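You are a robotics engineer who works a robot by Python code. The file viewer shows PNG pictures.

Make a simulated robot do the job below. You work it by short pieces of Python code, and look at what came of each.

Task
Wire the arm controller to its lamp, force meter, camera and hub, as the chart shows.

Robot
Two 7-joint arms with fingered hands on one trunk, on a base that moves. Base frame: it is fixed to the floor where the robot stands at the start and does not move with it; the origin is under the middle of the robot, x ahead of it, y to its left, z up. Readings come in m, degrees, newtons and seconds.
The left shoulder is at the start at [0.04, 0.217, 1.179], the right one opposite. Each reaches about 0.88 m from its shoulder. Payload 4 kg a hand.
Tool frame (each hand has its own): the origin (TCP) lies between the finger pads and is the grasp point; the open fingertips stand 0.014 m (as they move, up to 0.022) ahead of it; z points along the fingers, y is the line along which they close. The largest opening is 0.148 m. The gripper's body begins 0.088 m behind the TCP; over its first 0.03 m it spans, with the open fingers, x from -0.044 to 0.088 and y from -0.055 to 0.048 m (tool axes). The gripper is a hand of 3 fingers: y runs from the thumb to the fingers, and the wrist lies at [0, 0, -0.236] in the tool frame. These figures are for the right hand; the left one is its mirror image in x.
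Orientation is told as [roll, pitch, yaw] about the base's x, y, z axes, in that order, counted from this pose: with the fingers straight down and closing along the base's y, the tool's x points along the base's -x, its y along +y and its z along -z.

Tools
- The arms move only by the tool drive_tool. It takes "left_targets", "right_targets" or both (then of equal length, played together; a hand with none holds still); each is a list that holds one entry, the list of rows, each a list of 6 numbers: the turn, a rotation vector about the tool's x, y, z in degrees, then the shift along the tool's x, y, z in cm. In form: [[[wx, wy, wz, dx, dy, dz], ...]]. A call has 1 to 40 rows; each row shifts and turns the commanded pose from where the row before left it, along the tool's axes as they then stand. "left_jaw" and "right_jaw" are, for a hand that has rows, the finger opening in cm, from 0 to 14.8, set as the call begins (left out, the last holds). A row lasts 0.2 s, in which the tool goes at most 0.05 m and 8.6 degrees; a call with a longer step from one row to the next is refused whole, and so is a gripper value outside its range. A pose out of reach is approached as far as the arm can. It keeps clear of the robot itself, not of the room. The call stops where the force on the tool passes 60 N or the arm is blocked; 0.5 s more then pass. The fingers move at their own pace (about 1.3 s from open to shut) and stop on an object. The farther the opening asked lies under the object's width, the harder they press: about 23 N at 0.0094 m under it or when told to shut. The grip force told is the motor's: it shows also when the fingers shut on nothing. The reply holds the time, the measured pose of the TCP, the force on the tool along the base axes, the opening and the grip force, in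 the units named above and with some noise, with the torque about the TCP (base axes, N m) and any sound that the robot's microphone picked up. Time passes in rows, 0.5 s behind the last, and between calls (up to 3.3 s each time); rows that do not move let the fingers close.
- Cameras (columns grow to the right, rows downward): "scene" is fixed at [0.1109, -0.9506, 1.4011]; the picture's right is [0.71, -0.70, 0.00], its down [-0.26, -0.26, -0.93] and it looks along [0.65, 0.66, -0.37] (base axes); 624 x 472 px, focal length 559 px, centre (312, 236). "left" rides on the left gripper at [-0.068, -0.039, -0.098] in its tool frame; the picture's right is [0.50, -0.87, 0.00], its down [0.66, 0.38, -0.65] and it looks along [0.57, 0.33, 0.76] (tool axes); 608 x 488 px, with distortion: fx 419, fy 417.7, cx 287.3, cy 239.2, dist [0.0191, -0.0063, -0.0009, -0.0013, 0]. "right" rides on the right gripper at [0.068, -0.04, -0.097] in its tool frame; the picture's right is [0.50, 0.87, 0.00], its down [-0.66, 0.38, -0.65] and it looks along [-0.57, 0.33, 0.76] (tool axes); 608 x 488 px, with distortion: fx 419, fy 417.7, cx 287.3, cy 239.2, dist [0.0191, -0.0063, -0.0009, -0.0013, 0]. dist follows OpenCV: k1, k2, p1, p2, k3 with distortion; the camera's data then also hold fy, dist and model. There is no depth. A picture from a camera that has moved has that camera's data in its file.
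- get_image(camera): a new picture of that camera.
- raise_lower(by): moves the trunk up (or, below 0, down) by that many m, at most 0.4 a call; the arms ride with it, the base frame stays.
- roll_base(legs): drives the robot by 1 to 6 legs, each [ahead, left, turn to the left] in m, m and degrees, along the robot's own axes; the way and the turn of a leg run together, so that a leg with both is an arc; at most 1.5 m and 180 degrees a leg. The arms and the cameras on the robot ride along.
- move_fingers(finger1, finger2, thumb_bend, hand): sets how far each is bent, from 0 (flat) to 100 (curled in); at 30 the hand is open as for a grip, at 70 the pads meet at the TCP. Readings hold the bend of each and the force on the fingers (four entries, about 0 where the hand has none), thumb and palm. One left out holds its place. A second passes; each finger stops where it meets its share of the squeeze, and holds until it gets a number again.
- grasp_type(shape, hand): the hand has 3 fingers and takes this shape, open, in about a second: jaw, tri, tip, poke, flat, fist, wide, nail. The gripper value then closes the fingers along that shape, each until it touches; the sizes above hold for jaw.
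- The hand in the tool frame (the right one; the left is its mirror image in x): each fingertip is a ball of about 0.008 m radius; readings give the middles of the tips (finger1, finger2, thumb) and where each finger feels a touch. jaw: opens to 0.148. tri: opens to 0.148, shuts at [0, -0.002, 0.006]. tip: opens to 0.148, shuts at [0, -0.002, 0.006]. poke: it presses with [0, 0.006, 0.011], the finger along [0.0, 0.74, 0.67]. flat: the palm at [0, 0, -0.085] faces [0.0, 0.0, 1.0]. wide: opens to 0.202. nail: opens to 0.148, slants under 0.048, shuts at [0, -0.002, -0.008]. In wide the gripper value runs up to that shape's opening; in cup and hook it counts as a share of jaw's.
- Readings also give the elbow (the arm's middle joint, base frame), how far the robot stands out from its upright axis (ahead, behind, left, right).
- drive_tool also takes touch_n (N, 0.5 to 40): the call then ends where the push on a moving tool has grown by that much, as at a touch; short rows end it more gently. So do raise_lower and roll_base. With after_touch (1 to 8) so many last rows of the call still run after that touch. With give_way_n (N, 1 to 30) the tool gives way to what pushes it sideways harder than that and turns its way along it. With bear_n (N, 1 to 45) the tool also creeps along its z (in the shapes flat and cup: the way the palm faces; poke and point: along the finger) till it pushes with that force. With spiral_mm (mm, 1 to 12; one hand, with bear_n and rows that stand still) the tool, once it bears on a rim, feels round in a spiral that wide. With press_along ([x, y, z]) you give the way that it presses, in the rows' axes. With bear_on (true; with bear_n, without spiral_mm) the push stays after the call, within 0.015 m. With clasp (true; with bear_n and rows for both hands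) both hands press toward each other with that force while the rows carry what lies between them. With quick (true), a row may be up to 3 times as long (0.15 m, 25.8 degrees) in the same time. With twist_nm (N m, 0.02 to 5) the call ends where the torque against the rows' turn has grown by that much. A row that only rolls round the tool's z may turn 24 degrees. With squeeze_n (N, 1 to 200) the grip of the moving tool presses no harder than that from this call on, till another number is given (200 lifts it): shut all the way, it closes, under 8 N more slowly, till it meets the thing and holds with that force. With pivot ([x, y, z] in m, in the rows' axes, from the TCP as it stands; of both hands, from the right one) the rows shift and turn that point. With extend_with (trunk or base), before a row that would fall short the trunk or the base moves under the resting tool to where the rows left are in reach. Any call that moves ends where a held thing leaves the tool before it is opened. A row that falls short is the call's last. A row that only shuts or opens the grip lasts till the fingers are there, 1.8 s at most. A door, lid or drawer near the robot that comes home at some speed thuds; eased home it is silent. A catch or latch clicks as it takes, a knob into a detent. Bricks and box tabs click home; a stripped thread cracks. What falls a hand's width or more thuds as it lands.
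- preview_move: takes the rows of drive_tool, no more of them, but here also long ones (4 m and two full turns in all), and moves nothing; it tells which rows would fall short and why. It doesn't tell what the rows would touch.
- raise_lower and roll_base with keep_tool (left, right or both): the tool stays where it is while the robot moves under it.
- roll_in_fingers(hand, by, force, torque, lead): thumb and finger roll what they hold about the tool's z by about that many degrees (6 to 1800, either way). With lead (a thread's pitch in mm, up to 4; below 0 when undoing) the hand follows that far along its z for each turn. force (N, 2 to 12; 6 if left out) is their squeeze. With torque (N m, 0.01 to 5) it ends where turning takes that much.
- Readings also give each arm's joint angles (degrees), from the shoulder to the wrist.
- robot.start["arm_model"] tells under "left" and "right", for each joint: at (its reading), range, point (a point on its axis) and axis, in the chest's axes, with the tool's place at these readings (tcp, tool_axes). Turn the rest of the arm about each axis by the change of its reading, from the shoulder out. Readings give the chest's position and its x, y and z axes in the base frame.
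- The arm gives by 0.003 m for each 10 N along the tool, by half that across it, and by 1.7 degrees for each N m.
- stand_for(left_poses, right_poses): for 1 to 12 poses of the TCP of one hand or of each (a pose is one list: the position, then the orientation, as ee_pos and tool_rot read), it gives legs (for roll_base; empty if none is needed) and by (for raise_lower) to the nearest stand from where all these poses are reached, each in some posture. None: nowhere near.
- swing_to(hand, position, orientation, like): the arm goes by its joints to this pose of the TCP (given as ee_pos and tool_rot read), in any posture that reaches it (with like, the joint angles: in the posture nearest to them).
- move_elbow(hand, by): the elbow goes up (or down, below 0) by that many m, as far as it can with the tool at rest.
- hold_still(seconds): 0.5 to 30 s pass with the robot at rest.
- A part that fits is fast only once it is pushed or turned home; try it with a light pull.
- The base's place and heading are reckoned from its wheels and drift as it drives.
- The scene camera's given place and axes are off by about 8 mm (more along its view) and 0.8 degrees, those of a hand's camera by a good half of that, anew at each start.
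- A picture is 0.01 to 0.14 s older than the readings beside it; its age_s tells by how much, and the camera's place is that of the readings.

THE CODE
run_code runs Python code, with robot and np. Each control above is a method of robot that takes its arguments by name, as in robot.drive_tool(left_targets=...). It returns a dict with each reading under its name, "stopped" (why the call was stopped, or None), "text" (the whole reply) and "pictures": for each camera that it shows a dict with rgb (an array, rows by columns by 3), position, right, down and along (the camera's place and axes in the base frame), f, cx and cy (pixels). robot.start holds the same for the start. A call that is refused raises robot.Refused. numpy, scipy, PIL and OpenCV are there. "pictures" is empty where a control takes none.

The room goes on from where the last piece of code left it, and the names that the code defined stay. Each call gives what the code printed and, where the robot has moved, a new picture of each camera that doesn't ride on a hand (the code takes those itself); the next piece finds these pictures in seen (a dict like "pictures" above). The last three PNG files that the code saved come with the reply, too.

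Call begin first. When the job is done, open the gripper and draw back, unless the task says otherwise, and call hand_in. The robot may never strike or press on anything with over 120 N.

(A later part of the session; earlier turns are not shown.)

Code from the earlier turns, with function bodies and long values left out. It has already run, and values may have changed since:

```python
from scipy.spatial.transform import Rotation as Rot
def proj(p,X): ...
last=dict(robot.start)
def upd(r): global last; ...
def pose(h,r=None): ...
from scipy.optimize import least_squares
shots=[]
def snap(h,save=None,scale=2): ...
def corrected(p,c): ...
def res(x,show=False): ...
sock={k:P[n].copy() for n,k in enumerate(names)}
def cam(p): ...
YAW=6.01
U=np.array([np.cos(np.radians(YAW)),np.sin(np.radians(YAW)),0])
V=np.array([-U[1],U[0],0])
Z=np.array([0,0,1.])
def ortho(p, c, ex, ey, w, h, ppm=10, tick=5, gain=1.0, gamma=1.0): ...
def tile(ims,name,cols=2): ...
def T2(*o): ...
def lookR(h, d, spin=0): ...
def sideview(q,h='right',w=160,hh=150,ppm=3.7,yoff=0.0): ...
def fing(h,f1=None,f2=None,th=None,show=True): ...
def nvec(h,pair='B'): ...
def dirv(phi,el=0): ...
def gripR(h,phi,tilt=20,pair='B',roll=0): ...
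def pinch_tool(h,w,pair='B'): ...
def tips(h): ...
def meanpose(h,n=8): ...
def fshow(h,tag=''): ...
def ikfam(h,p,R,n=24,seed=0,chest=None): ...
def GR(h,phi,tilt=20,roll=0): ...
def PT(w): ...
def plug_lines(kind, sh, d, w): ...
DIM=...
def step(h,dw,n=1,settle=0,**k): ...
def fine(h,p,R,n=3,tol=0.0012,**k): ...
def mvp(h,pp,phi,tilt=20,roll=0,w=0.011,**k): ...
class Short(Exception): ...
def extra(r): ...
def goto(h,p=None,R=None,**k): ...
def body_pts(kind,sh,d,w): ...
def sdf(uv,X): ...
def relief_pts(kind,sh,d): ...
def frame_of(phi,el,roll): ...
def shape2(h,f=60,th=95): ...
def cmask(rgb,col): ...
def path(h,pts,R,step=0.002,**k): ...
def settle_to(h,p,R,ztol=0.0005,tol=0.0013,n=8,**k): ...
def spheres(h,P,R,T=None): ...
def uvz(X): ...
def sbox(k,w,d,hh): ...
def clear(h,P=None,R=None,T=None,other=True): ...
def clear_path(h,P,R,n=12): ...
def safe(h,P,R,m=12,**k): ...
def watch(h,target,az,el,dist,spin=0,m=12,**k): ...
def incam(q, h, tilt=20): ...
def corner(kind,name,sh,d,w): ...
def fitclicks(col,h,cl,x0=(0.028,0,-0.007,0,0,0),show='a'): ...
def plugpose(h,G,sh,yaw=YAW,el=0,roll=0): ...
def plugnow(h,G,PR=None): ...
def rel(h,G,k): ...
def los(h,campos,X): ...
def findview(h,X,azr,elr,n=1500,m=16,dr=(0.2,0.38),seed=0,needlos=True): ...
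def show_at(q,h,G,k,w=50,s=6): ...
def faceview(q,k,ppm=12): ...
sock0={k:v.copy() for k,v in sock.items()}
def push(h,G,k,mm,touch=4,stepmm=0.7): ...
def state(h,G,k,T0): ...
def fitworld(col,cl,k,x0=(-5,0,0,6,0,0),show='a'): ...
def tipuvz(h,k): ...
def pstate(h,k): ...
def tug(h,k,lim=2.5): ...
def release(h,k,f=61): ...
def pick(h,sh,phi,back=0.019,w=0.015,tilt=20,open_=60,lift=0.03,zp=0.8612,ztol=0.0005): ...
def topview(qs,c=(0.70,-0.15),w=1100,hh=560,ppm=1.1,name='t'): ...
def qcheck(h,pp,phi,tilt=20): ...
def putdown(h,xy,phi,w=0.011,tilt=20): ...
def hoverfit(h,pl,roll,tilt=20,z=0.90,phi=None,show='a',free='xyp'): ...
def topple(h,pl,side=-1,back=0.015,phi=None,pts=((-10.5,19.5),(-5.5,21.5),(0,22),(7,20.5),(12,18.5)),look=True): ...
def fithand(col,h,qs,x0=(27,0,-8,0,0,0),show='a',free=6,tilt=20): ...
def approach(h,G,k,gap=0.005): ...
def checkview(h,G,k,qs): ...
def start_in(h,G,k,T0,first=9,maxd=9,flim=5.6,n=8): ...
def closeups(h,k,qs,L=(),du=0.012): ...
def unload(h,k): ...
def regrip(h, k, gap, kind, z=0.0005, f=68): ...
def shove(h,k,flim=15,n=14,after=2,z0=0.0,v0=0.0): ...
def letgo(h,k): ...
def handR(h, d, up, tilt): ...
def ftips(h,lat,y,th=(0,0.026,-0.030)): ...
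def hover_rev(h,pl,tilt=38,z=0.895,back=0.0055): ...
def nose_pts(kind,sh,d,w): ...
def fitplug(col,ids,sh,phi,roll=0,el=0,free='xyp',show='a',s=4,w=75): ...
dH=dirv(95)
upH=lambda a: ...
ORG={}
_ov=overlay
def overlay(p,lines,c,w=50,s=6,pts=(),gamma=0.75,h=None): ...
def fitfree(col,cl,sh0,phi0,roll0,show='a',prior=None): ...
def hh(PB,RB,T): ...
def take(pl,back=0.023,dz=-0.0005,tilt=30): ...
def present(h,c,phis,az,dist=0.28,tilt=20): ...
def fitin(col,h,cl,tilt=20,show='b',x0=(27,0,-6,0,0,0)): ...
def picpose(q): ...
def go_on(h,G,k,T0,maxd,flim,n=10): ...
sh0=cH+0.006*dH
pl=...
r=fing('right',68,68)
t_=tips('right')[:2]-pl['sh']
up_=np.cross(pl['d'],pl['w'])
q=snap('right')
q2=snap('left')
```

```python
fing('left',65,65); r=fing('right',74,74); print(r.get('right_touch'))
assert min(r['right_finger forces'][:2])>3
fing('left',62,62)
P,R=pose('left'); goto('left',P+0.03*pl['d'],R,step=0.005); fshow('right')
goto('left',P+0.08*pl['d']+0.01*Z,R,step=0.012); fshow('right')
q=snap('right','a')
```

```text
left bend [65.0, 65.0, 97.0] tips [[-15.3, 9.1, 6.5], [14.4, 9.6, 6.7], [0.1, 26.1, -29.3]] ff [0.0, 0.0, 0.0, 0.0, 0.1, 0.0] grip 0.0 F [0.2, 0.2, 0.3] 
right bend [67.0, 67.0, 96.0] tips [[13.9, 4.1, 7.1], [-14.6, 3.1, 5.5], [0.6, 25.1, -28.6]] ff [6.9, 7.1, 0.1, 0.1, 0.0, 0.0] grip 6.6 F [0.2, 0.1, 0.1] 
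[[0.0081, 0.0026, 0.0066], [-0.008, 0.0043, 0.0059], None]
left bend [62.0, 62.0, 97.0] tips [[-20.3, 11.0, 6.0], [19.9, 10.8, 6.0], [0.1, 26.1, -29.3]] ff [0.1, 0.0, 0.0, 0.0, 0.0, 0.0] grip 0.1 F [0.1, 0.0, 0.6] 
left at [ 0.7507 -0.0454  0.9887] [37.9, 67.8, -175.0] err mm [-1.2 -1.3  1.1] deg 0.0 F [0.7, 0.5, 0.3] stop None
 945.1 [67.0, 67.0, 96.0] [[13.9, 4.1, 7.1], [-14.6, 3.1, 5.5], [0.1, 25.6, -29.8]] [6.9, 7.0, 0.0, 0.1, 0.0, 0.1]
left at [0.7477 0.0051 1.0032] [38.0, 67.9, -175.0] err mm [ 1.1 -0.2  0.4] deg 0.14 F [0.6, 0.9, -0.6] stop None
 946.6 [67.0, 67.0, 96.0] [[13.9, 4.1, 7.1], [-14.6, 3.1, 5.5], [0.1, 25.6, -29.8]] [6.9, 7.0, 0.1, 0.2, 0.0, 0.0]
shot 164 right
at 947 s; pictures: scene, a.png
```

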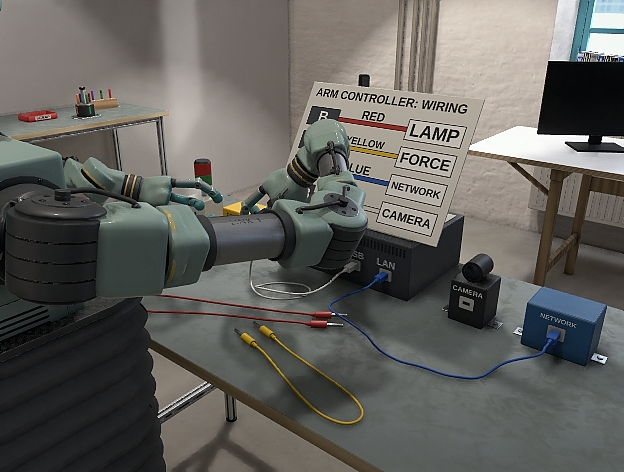

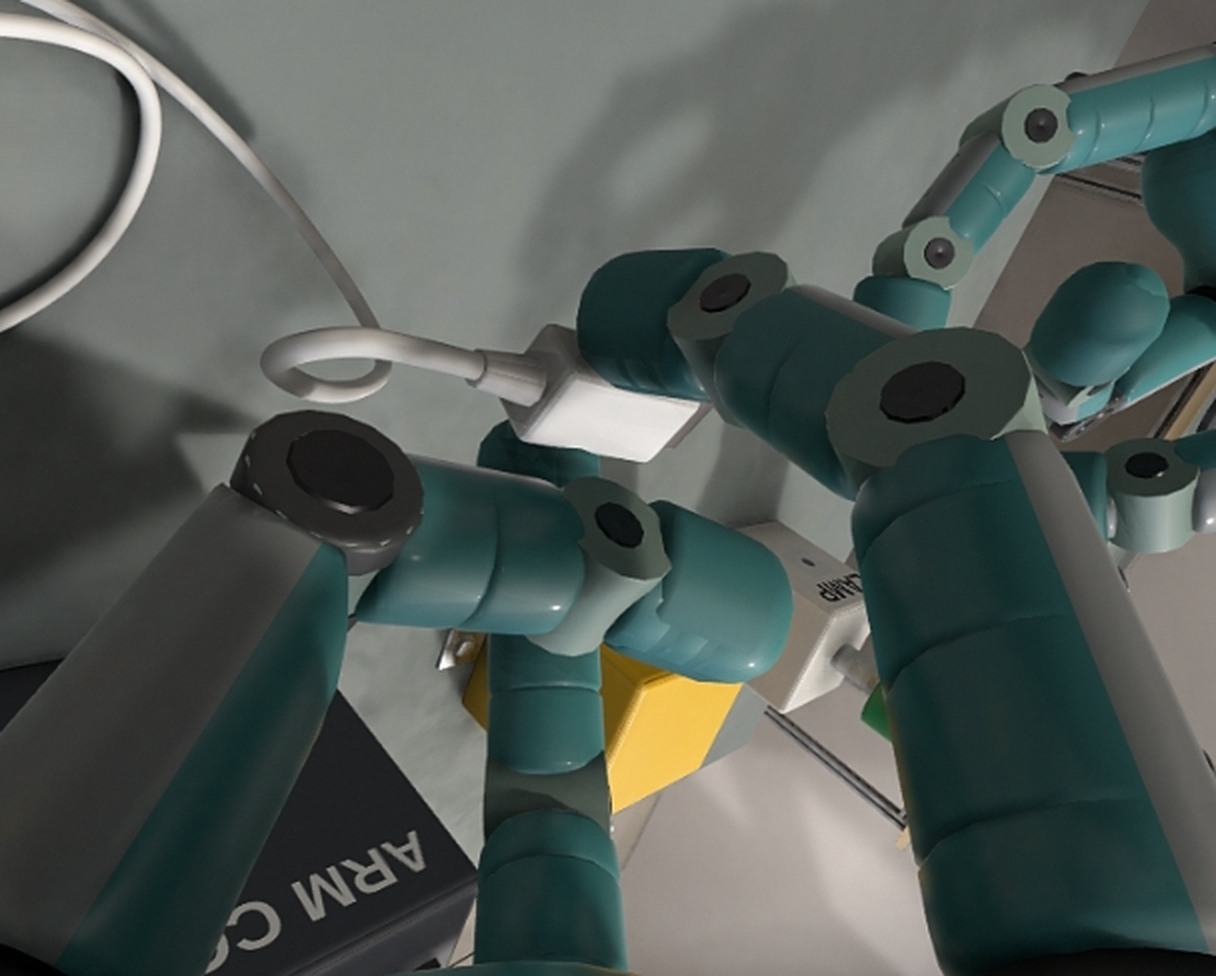

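```python
safe('left',np.array([0.72,0.06,1.03]),handR('left',-dH,upH(30),25),step=0.015)
safe('left',np.array([0.70,0.10,1.05]),GR('left',-110,10)); print(last['left_joint angles'])
upd(robot.grasp_type(shape='jaw',hand='left'))
qs=present('right',[0.76,-0.25,0.98],(82,45,6),-100,0.28,tilt=30)
```

```text
left at [0.7215 0.0597 1.0287] [24.8, 29.8, -175.2] err mm [ 1.5 -0.3 -1.3] deg 0.28 F [0.4, 0.1, -0.8] stop None
left at [0.6987 0.1007 1.0523] [9.9, 0.1, 159.6] err mm [-1.3  0.7  2.3] deg 0.42 F [-0.6, 0.0, 1.1] stop None
[121.0, 40.6, -118.6, 95.2, 149.5, -92.7, -43.5]
right at [ 0.7571 -0.2584  0.9815] [30.0, 0.3, -7.8] err mm [-1.5  1.3  0.2] deg 0.36 F [0.5, 0.0, -0.2] stop None
left at [ 0.7949 -0.1014  1.0391] [12.8, 20.8, 112.8] err mm [ 1.4  0.2 -2.6] deg 0.47 F [0.6, -1.1, 0.1] stop None
shot 165 left
shot 166 left
shot 167 left
shot 168 right
 963.0 [67.0, 67.0, 97.0] [[13.9, 4.1, 7.1], [-14.6, 3.1, 5.5], [-0.6, 24.8, -29.1]] [6.9, 6.8, 0.0, 0.0, 0.1, 0.0]
at 963 s; pictures: scene, a.png
```

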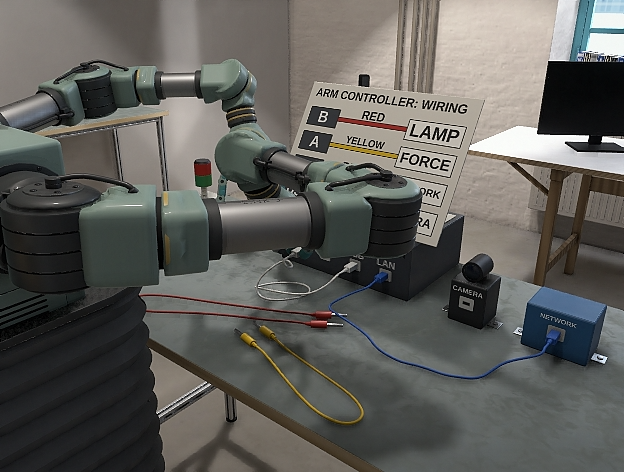

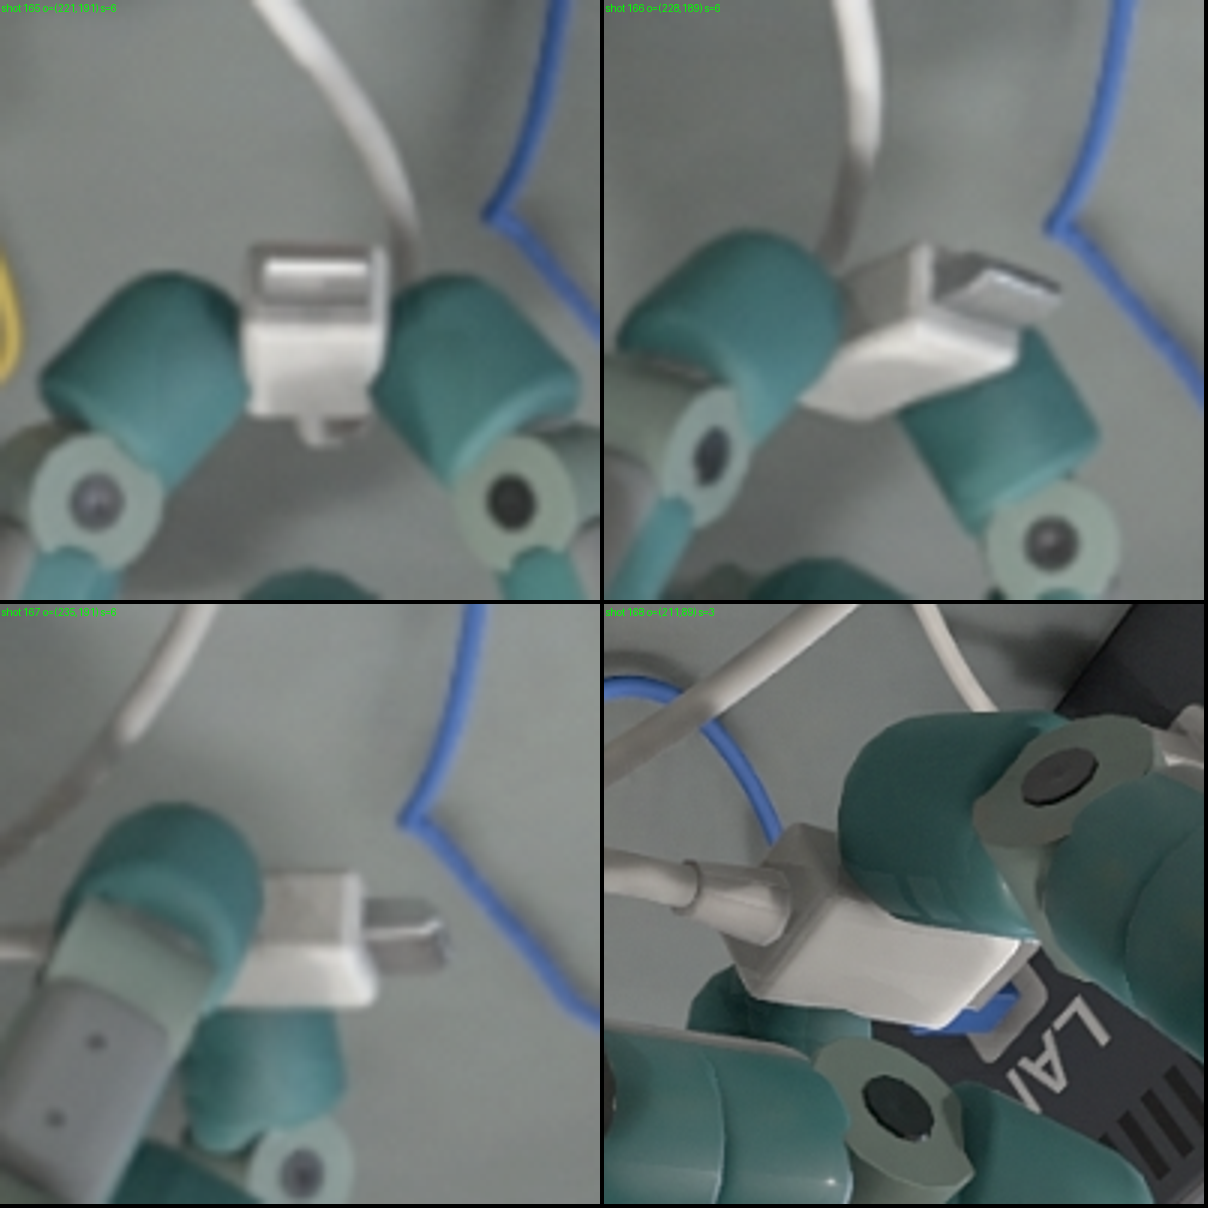

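```python
G=fitin('white','right',{165:{'flb':(249,243),'frb':(389,245),'flt':(243,325),'frt':(387,327)},166:{'flb':(320,241),'flt':(314,326),'frt':(416,362),'rrt':(258,421)},167:{'flb':(359,268),'flt':(361,346),'frt':(379,401)},168:{'rlb':(195,218),'rlt':(222,280),'rrt':(148,394),'rrb':(118,331),'frt':(336,425),'flt':(421,336)}},tilt=30,show='a',x0=(28,0,-3,0,0,0))
```

```text
in hand [27.1 -3.  -2.6 -4.3  3.6 -0.9] +- [0.5 0.5 0.4 0.6 0.8 0.9] offs [-1.3 -1.7 -0.1 -0.9 -1.8  0.7  0.2  1.3] rms 0.82
at 963 s; pictures: a.png
```

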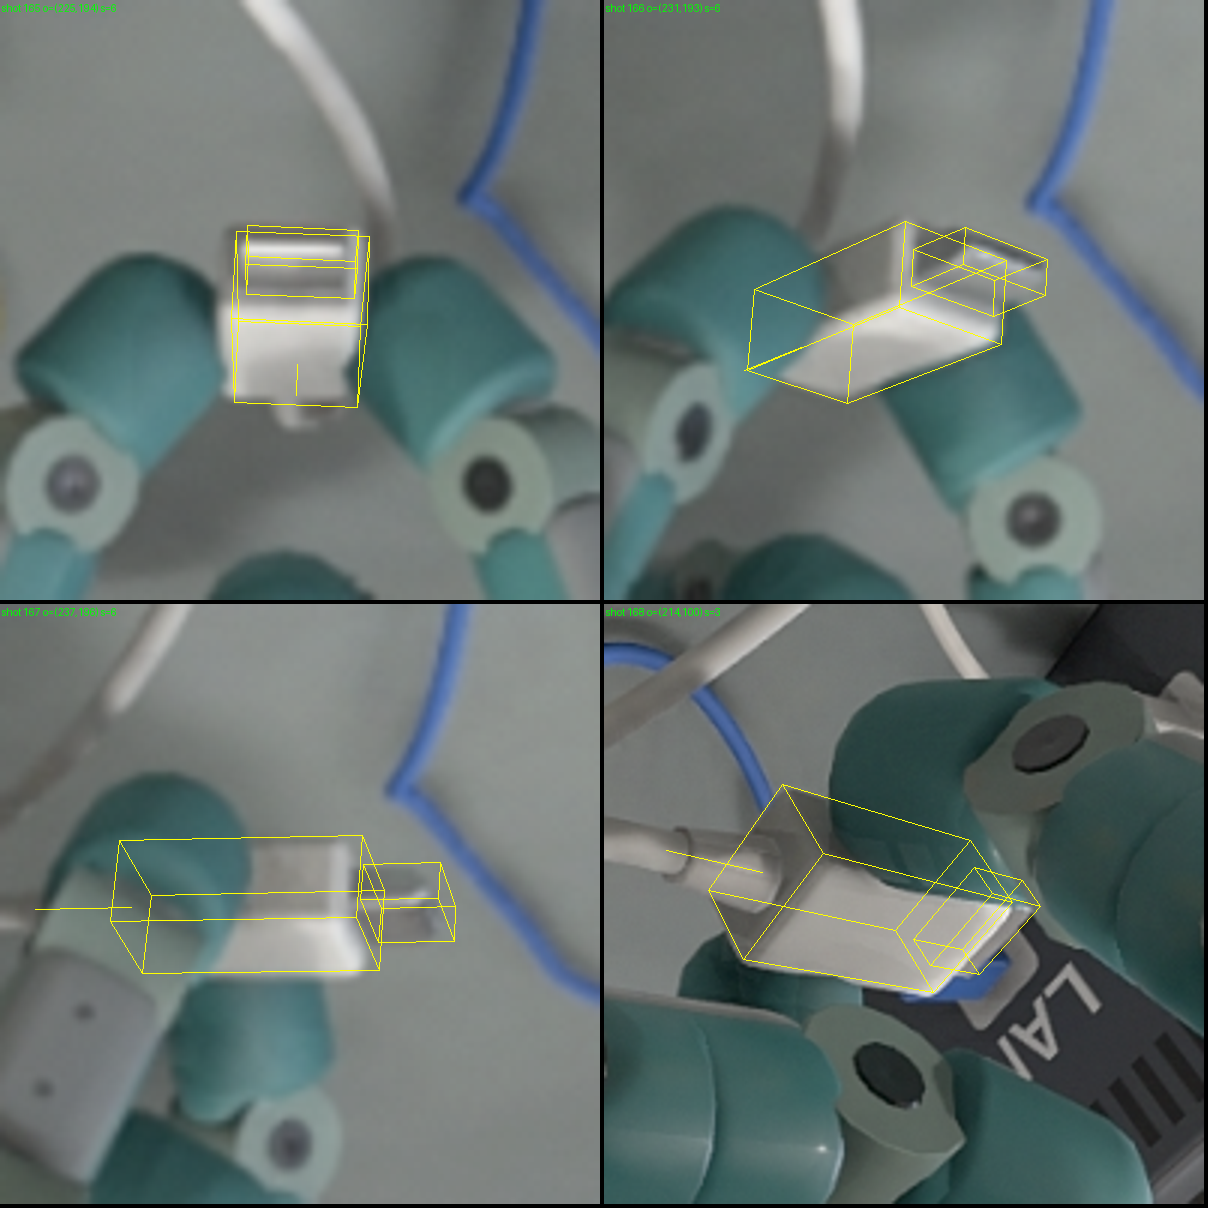

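```python
T0=np.array(last['right_fingertips'])[:2]
for k in ('CAM','A','B'): sock[k]=sock0[k]+0.0018*U-0.0007*V-0.0006*Z
P_,R_=plugpose('right',G,np.array([0.86,-0.42,0.96])); safe('right',P_,R_,step=0.012)
approach('right',G,'CAM')
try:
    P,R=findview('left',sock['CAM']-0.008*U,(-85,-45),(-40,-12),dr=(0.22,0.5))
    safe('left',P,R,settle=1)
except Short as e: print(e)
upd(robot.hold_still(seconds=0.5))
qs=[snap('right'),snap('left')]; qs[1]['other']=pose('right')
checkview('right',G,'CAM',qs); print(rel('right',G,'CAM')); fshow('right')
```

```text
right at [ 0.8321 -0.4198  0.9644] [26.5, 1.0, -79.7] err mm [-1.   2.1  0.1] deg 0.12 F [0.3, -0.6, 0.6] stop None
right at [ 0.861  -0.5131  0.9366] [26.5, 1.0, -79.7] err mm [ 1.6 -2.   1.3] deg 0.12 F [0.0, -0.4, -0.2] stop None
right at [ 0.8882 -0.5084  0.9007] [26.3, 1.1, -79.7] err mm [-1.  -0.4  0.4] deg 0.2 F [0.4, -0.9, -0.3] stop None
settled 1 [ 0.4 -0.2  0.1] [0.0, 0.6, 0.0]
rel [-4.7 -0.1 -0.1] [67.8, 55.0, -65.4, 81.0, 92.0, -81.1, 43.2]
view 0.327 -64 -31 {'hand': 26, 'chart': 50, 'ctl': 68} [ 101.  -13. -104.   57.  112.  -53.  -69.]
left at [ 0.845  -0.364   1.0274] [-6.9, 37.5, 117.9] err mm [-0.8  2.   1.7] deg 0.45 F [-1.0, 0.1, 0.0] stop None
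shot 169 right
shot 170 left
right slope right,up per depth [ 0.49 -0.67]
left slope right,up per depth [ 2.64 -1.69]
[-6.1  0.4 -0.9]
 976.0 [66.0, 67.0, 96.0] [[13.9, 4.1, 7.1], [-12.9, 3.2, 5.9], [-0.3, 26.2, -28.4]] [7.0, 7.0, 0.1, 0.0, 0.0, 0.0]
at 976 s; pictures: scene, a.png
```

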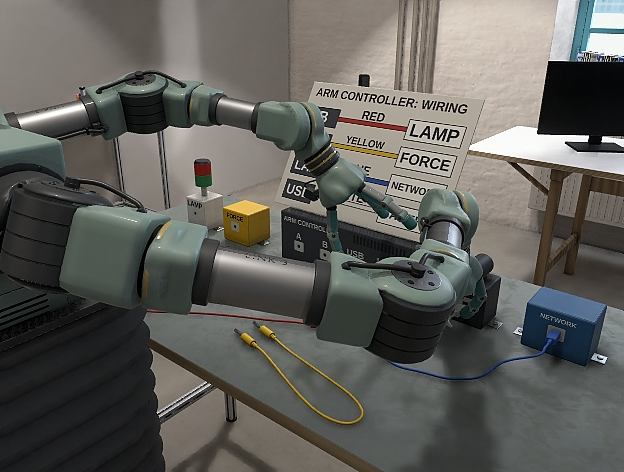

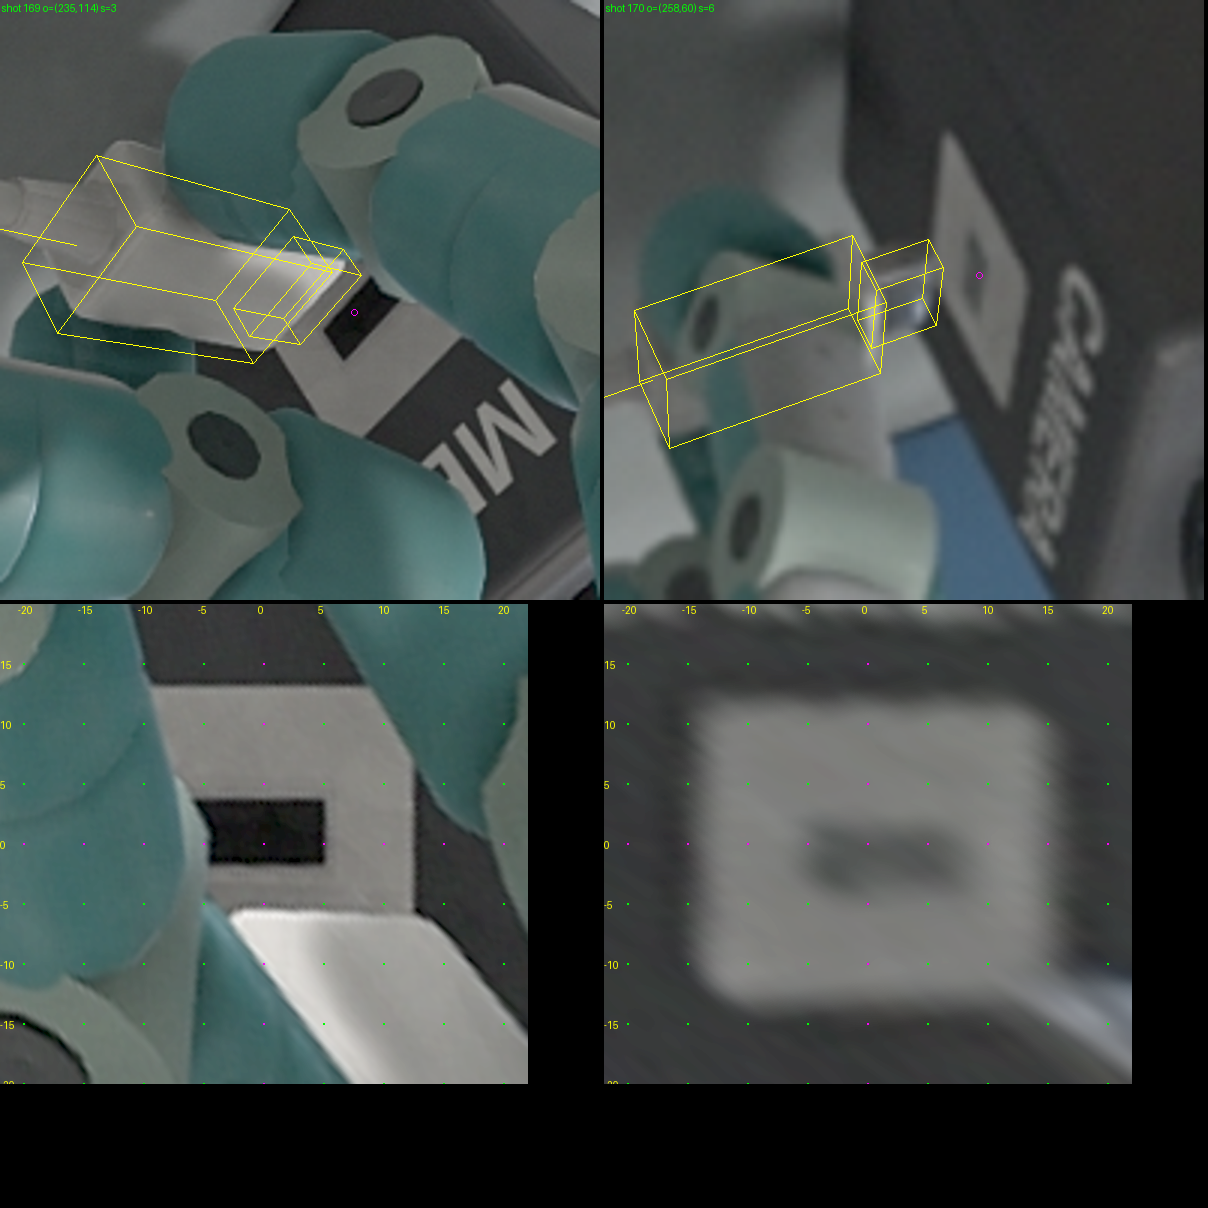

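```python
qs=[snap('right'),snap('left')]
X=sock['CAM']-0.004*U
tile([overlay(qs[0],[],X-0.012*U,w=75,s=5,gamma=0.6),overlay(qs[1],[],X,w=31,s=12,gamma=0.6)],'a')
```

```text
shot 171 right
shot 172 left
at 976 s; pictures: a.png
```

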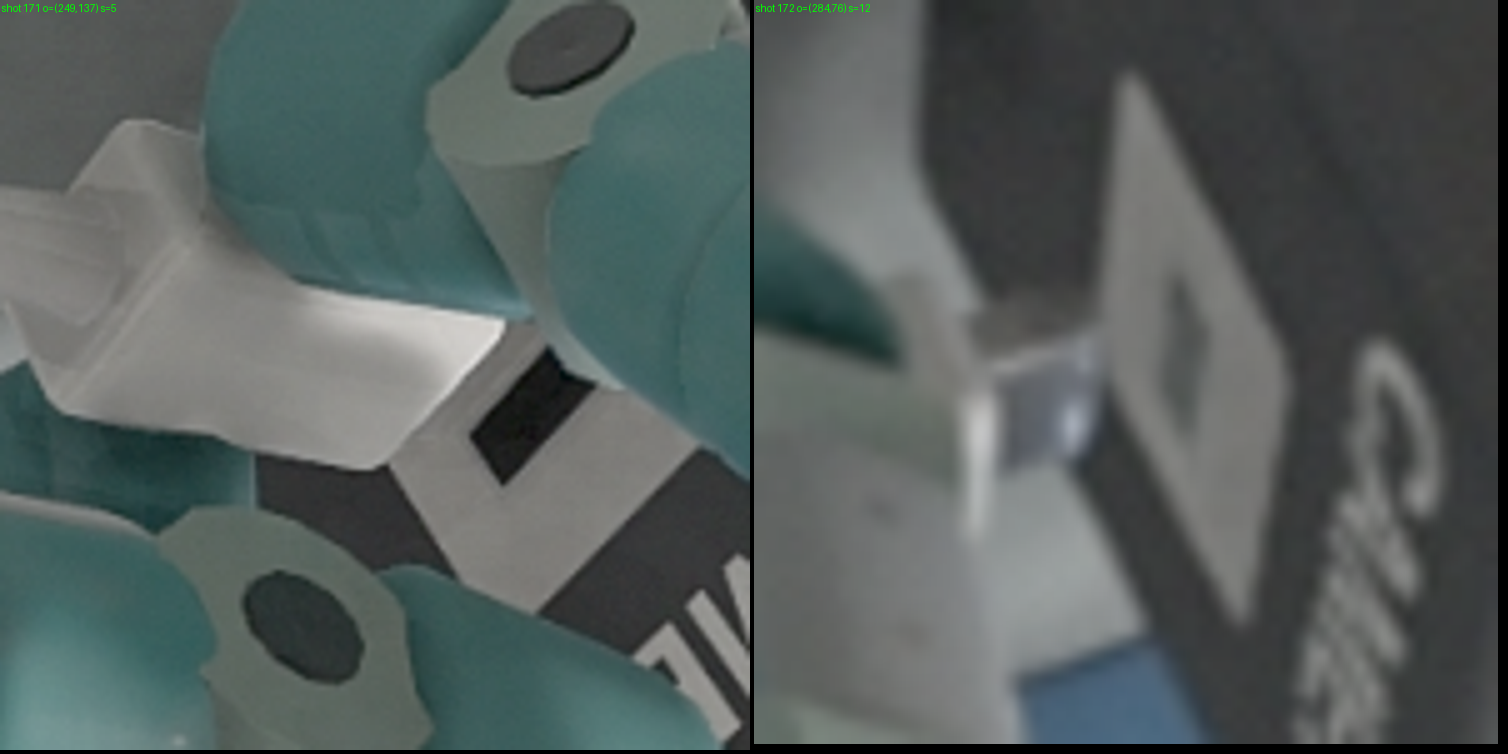

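```python
def corner2(kind,nm,sh,d,w):
    if nm[0]=='n' and len(nm)==3:
        D=DIM[kind];up=np.cross(d,w)
        return sh+d*D['n']+w*{'l':1,'r':-1}[nm[1]]*D['nW']/2+up*{'t':1,'b':-1}[nm[2]]*D['nT']/2
    return corner(kind,nm,sh,d,w)
def relfit(h,G,k,cl,slot=(0.013,0.0054)):
    kind=G['kind'];sh0,d0,w0=plugnow(h,G);cs={i:cam(i) for i in cl};og={i:ORG[i] for i in cl}
    def sp(nm):
        if nm=='S': return sock[k]
        return sock[k]+V*{'l':1,'r':-1}[nm[1]]*slot[0]/2+Z*{'t':1,'b':-1}[nm[2]]*slot[1]/2
    def f(x):
        Rm=Rot.from_rotvec(np.radians(x[3:6])).as_matrix();d,w=Rm@d0,Rm@w0;sh=sh0+x[:3]/1000;r=[]
        for n,(i,pts) in enumerate(cl.items()):
            o,s=og[i];c=dict(cs[i]);dc=x[6+3*n:9+3*n];c['position']=c['position']+dc/1000;c.pop('hand',None)
            for nm,(u,v) in pts.items():
                X=sp(nm) if nm[0]=='S' else corner2(kind,nm,sh,d,w)
                r+=list((proj(c,X)-(np.array([u,v])/s-.5+o))/(1.0 if shots[i]['hand']==h else 0.6))
            if shots[i]['hand']==h:
                shq=plugnow(h,G,shots[i]['tcp'])[0]
                r+=list(((sh-shq)*1000-dc)/1.3)
            r+=list(dc/2.0)
        return np.r_[r,x[3:6]/1.0]
    o=least_squares(f,np.zeros(6+3*len(cl)));x=o.x;sd=np.sqrt(np.diag(np.linalg.inv(o.jac.T@o.jac)))
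    Rm=Rot.from_rotvec(np.radians(x[3:6])).as_matrix();t=sh0+x[:3]/1000+Rm@d0*DIM[kind]['n']-sock[k]
    t=np.array([t@U,t@V,t[2]])*1000
    print('tip uvz',t.round(1),'+-',sd[:3].round(1),'rot',x[3:6].round(1),'cams',x[6:].round(1),'rms',np.sqrt(np.mean(o.fun**2)).round(2),'model',rel(h,G,k))
    return t
t=relfit('right',G,'CAM',{171:{'Srb':(469,436),'Srt':(504,487),'rlb':(125,117),'rrt':(62,410),'frt':(378,470),'flt':(503,323),'rlt':(190,245)},172:{'S':(432,352),'nlb':(318,280),'nlt':(349,335),'nrt':(331,455),'frt':(221,545)}})
```

```text
tip uvz [-7.1  1.7 -0.8] +- [0.7 0.5 0.5] rot [ 0.4  0.  -0.7] cams [-2.4 -0.5  0.7  0.3  0.   0.4] rms 0.64 model [-6.1  0.4 -0.9]
at 976 s; pictures: none, as the robot has not moved
```

```python
step('right',(4.5*U-1.6*V+0.7*Z)/1000,n=4); upd(robot.hold_still(seconds=0.5)); print(rel('right',G,'CAM'))
qs=[snap('right'),snap('left')]
tile([overlay(qs[0],[],X-0.012*U,w=75,s=5,gamma=0.6),overlay(qs[1],[],X,w=31,s=12,gamma=0.6)],'a')
```

```text
[ 0.  -0.8  0.7]
shot 173 right
shot 174 left
at 978 s; pictures: scene, a.png
```

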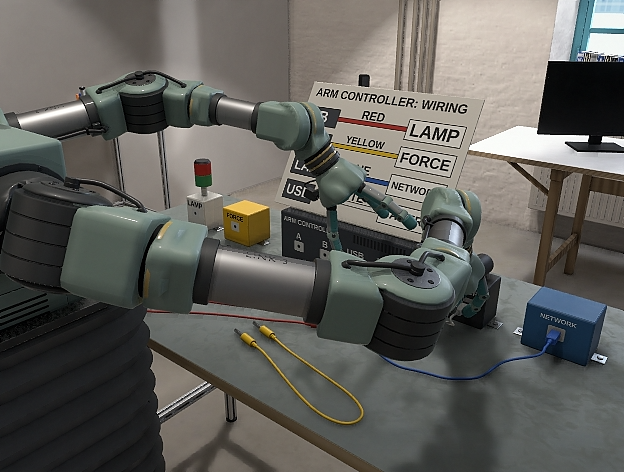

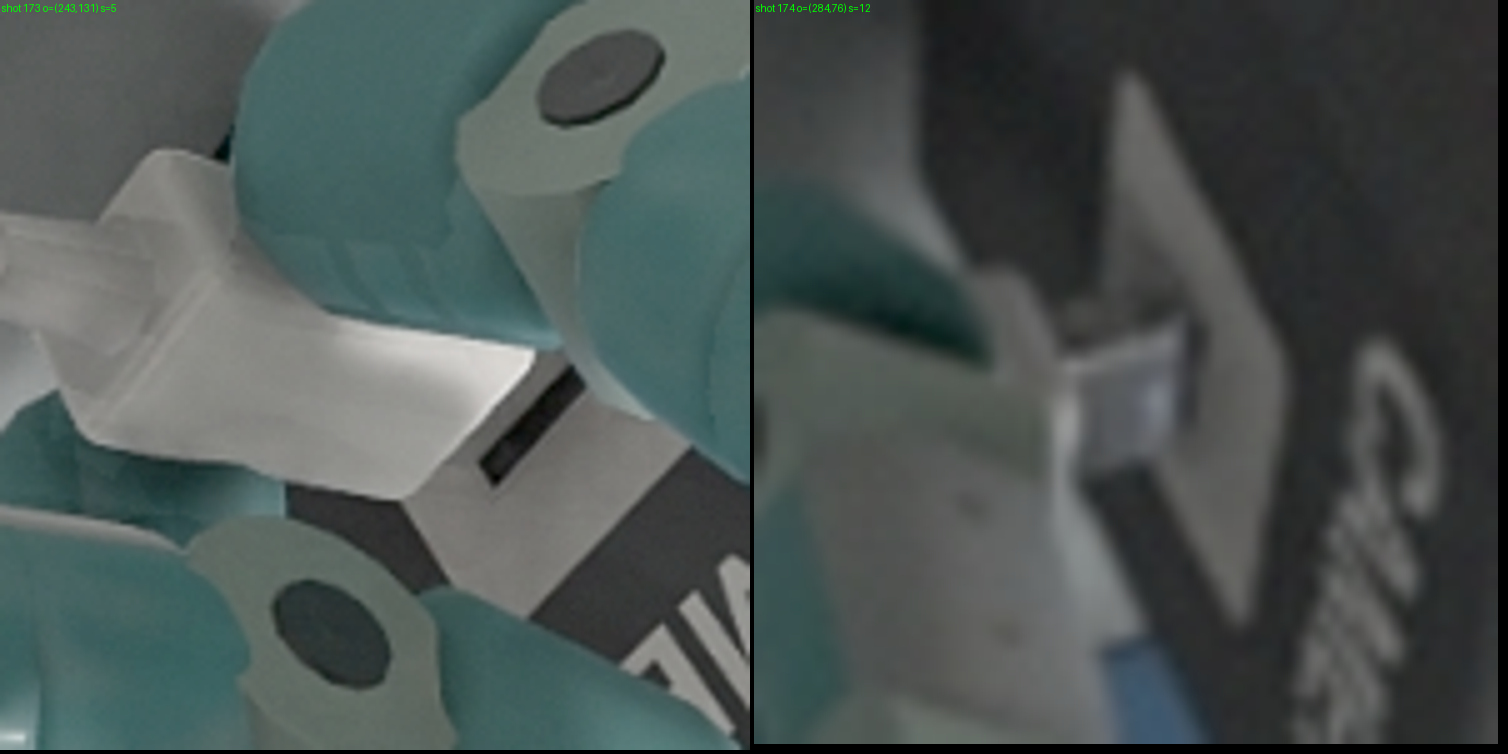

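```python
push('right',G,'CAM',7,touch=2.5)
t,F=state('right',G,'CAM',T0)
go_on('right',G,'CAM',T0,maxd=9,flim=5.6,n=6)
qs=[snap('right'),snap('left')]
tile([overlay(qs[0],[],X-0.012*U,w=75,s=5,gamma=0.6),overlay(qs[1],[],X,w=31,s=12,gamma=0.6)],'a')
```

```text
push [ 2.8 -1.6  0.8] F uvz [-0.3  0.3  0.5] ["stopped in row 8 (right hand): the force on the tool changed by as much as was asked; the commanded pose now lies on the row's line, as far along as the tool got"]
 979.7 [67.0, 68.0, 97.0] [[13.7, 3.2, 7.2], [-14.1, 2.6, 6.0], [-0.7, 24.6, -28.9]] [7.3, 7.1, 0.0, 0.0, 0.0, 0.1]
[[0.0078, 0.0034, 0.0063], [-0.0077, 0.0029, 0.0059], None]
tip [ 2.1 -1.6  0.1] defl [-0.5  0.1 -0.6] F [0.2 0.2 0. ] ff [7.6, 7.1, 0.0] []
tip [ 2.  -1.7  0. ] defl [-0.5  0.1 -0.6] F [-0.4  0.6  0.1] ff [7.5, 7.1, 0.1] []
tip [ 2.9 -1.8  0.8] defl [-0.5  0.1 -0.6] F [-2.4  0.4 -0.2] ff [7.5, 7.1, 0.0] []
tip [ 3.  -0.2 -0.3] defl [-2.3  0.6 -1. ] F [-4.3  0.5  0.1] ff [7.7, 7.2, 0.0] []
tip [ 3.9 -0.2 -0.6] defl [-3.1  0.4 -0.5] F [-5.1  0.2  0.1] ff [7.6, 7.5, 0.0] []
tip [ 5.1  0.2 -0.1] defl [-3.1  0.6 -0.5] F [-5.9  0.7  0.4] ff [7.8, 7.7, 0.1] []
shot 175 right
shot 176 left
at 987 s; pictures: scene, a.png
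```

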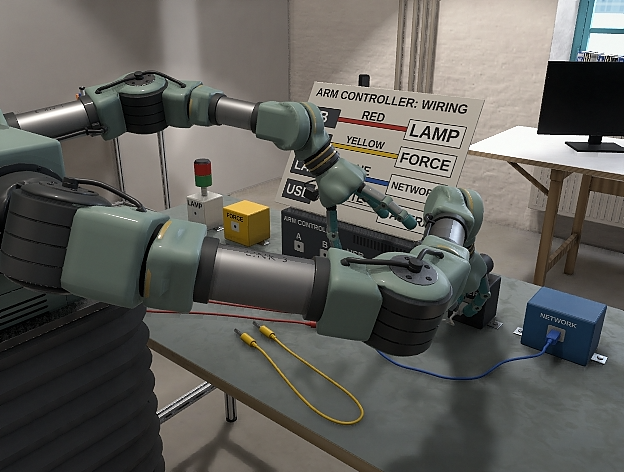

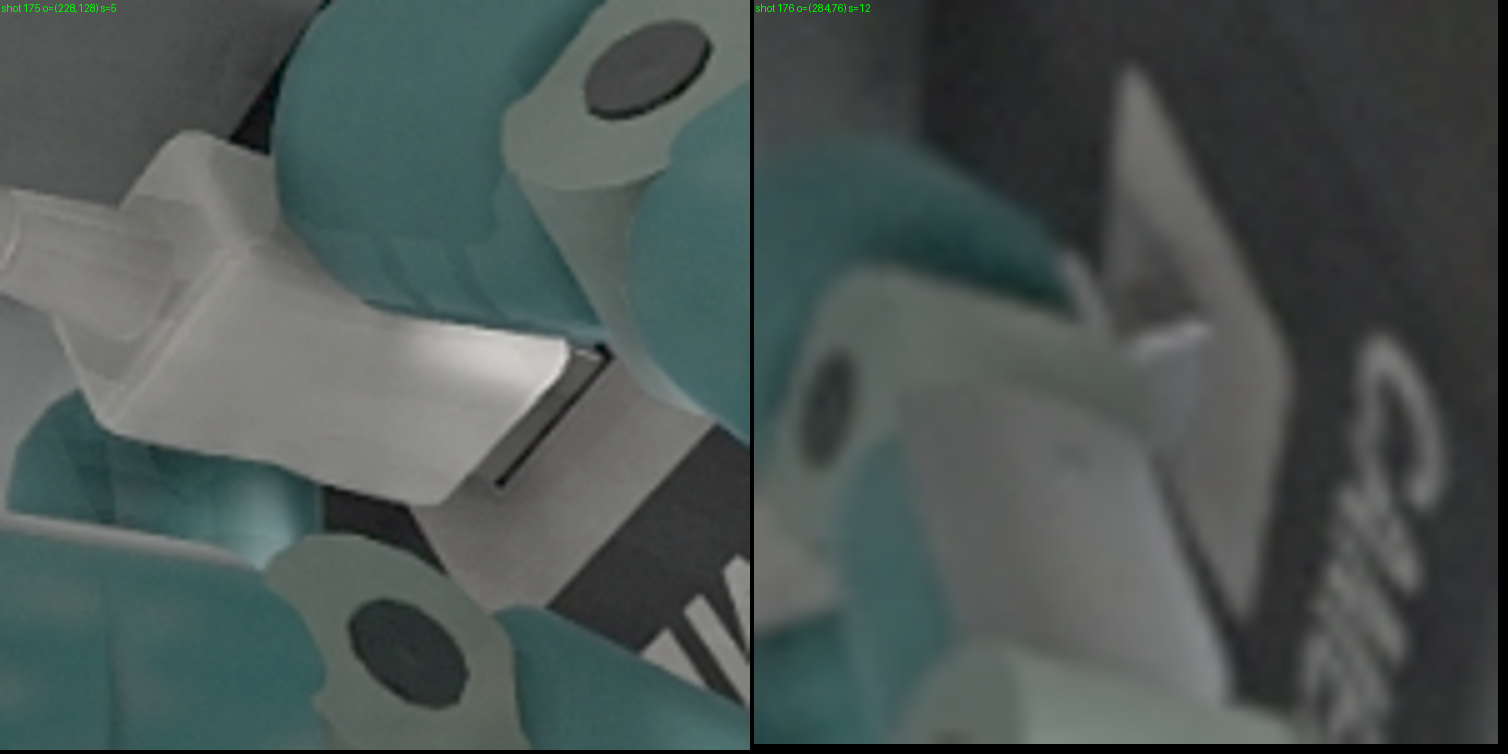

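```python
sock['CAM']=sock['CAM']+0.0012*U-0.0008*V
unload('right','CAM')
regrip('right','CAM',0.0056,'white')
qs=[snap('right'),snap('left')]
shp=sock['CAM']-0.0056*U
tile([overlay(qs[0],plug_lines('white',shp,U,V),shp-0.02*U,w=100,s=3,gamma=0.6),overlay(qs[1],plug_lines('white',shp,U,V),shp-0.02*U,w=50,s=6,gamma=0.6)],'a')
print(tipuvz('right','CAM'))
```

```text
tips uvz [-26.1   2.   -0.6] F [-4.  -0.1  0.2] ff [8.0, 7.7, 0.0] bend [67.0, 69.0, 98.0] [[14.1, 1.8, 6.7], [-13.1, -0.3, 4.9]] thumb None []
tips uvz [-27.1   2.3  -0.7] F [-1.1  0.6 -0.2] ff [8.0, 7.5, 0.0] bend [67.0, 68.0, 97.0] [[14.7, 3.3, 7.1], [-13.1, 0.5, 4.8]] thumb None []
right bend [62.0, 62.0, 97.0] tips [[19.2, 11.5, 5.9], [-19.0, 11.7, 5.5], [-0.4, 25.1, -29.6]] ff [0.0, 0.0, 0.0, 0.0, 0.0, 0.0] grip 0.0 F [-0.1, -1.0, 0.2] 
settled 0 [-0.4  0.3  0.7] [0.0, -0.3, -0.2]
shot 177 right
shot 178 left
[-39.4   0.5   3.7]
at 993 s; pictures: scene, a.png
```

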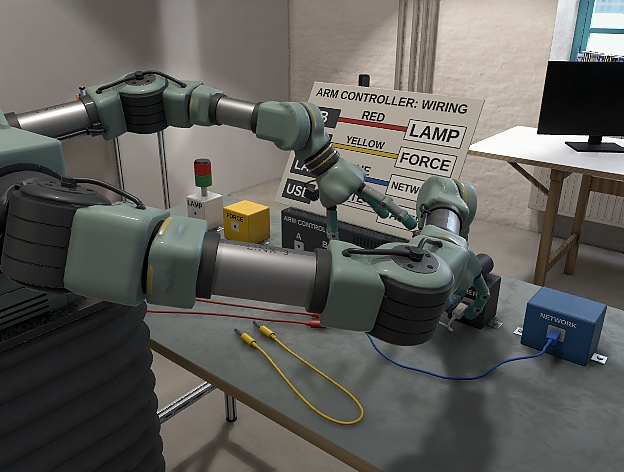

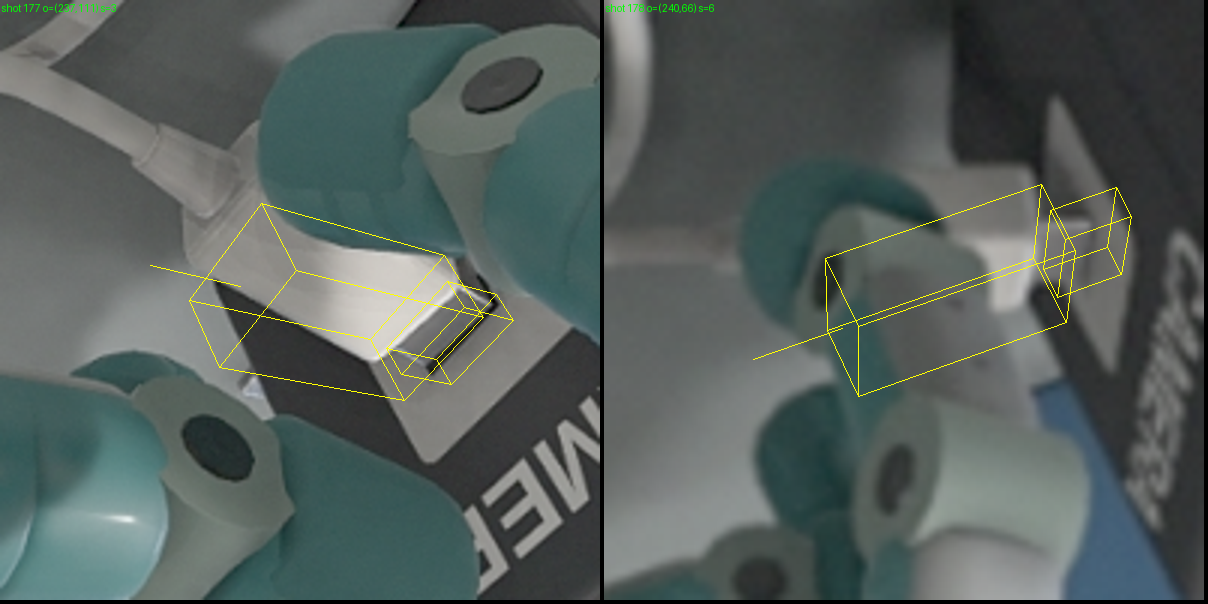

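```python
qs=[snap('right'),snap('left')]
tile([overlay(qs[0],[],shp-0.02*U-0.005*Z,w=75,s=5,gamma=0.6),overlay(qs[1],[],shp-0.016*U-0.005*Z,w=46,s=8,gamma=0.6)],'a')
```

```text
shot 179 right
shot 180 left
at 993 s; pictures: a.png
```

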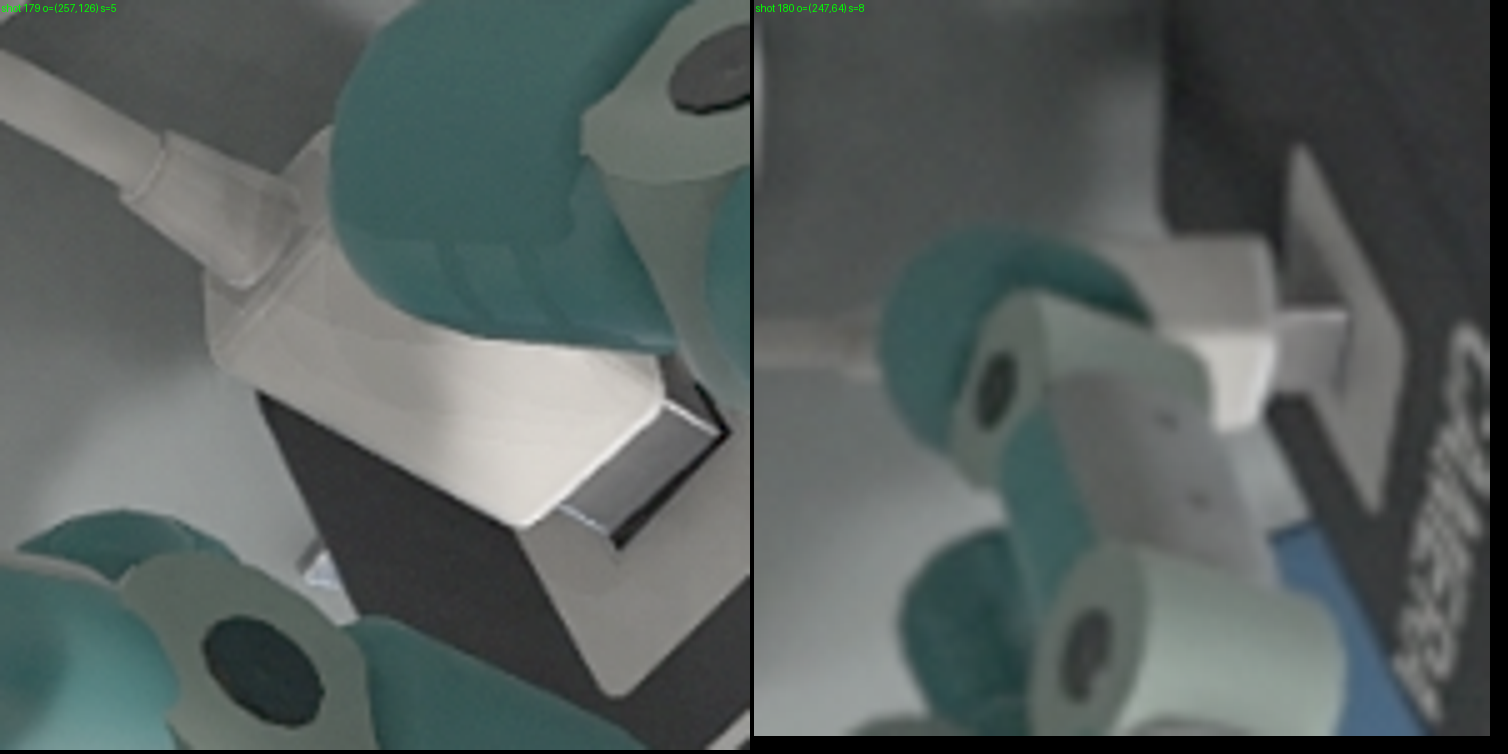

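```python
def sockfit(kind,k,cl,gap0,el0,slot=(0.013,0.0054),show='a'):
    cs={i:cam(i) for i in cl};og={i:ORG[i] for i in cl}
    def sp(nm):
        if nm=='S': return sock[k]
        return sock[k]+V*{'l':1,'r':-1}[nm[1]]*slot[0]/2+Z*{'t':1,'b':-1}[nm[2]]*slot[1]/2
    def get(x):
        d,w=frame_of(YAW+x[3],x[4],x[5]);return sock[k]+(x[0]*U+x[1]*V+x[2]*Z)/1000,d,w
    def cc(x,n,i):
        c=dict(cs[i]);c['position']=c['position']+x[6+3*n:9+3*n]/1000;c.pop('hand',None);return c
    def f(x):
        sh,d,w=get(x);r=[]
        for n,(i,pts) in enumerate(cl.items()):
            o,s=og[i];c=cc(x,n,i)
            for nm,(u,v) in pts.items():
                X=sp(nm) if nm[0]=='S' else corner2(kind,nm,sh,d,w)
                r+=list((proj(c,X)-(np.array([u,v])/s-.5+o))/0.9)
        return np.r_[r,x[6:]/2,x[5]/20]
    o=least_squares(f,np.r_[-gap0,0,0,0,el0,0,np.zeros(3*len(cl))]);x=o.x;sd=np.sqrt(np.diag(np.linalg.inv(o.jac.T@o.jac)))
    print('shoulder uvz, yaw el roll',x[:6].round(1),'+-',sd[:6].round(1),'cams',x[6:].round(1),'rms',np.sqrt(np.mean(o.fun**2)).round(2))
    sh,d,w=get(x)
    if show: tile([_ov(cc(x,n,i),plug_lines(kind,sh,d,w),sh-0.012*d,300//og[i][1],og[i][1]) for n,i in enumerate(cl)],show)
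    return dict(sh=sh,d=d,w=w,kind=kind,x=x[:6])
ps=sockfit('white','CAM',{179:{'Srt':(619,551),'Slt':(733,432),'frt':(524,531),'flt':(665,399),'rrt':(208,358),'rrb':(203,275),'rlt':(330,228)},180:{'S':(584,329),'flb':(514,235),'flt':(524,337),'frt':(501,428)}},7,20)
for b in (-0.009,0.02,0.029,0.036):
    t=ps['sh']-b*ps['d']-sock['CAM'];print(b,(np.array([t@U,t@V,t[2]])*1000).round(1))
```

```text
shoulder uvz, yaw el roll [-6.7  0.4 -3.  -2.8 17.5  6.1] +- [0.9 0.7 0.8 0.7 1.2 1.2] cams [-1.2 -0.3  2.1  1.1 -0.   0.6] rms 0.67
-0.009 [ 1.8 -0.  -0.3]
0.02 [-25.8   1.3  -9. ]
0.029 [-34.3   1.8 -11.7]
0.036 [-41.    2.1 -13.8]
at 993 s; pictures: a.png
```

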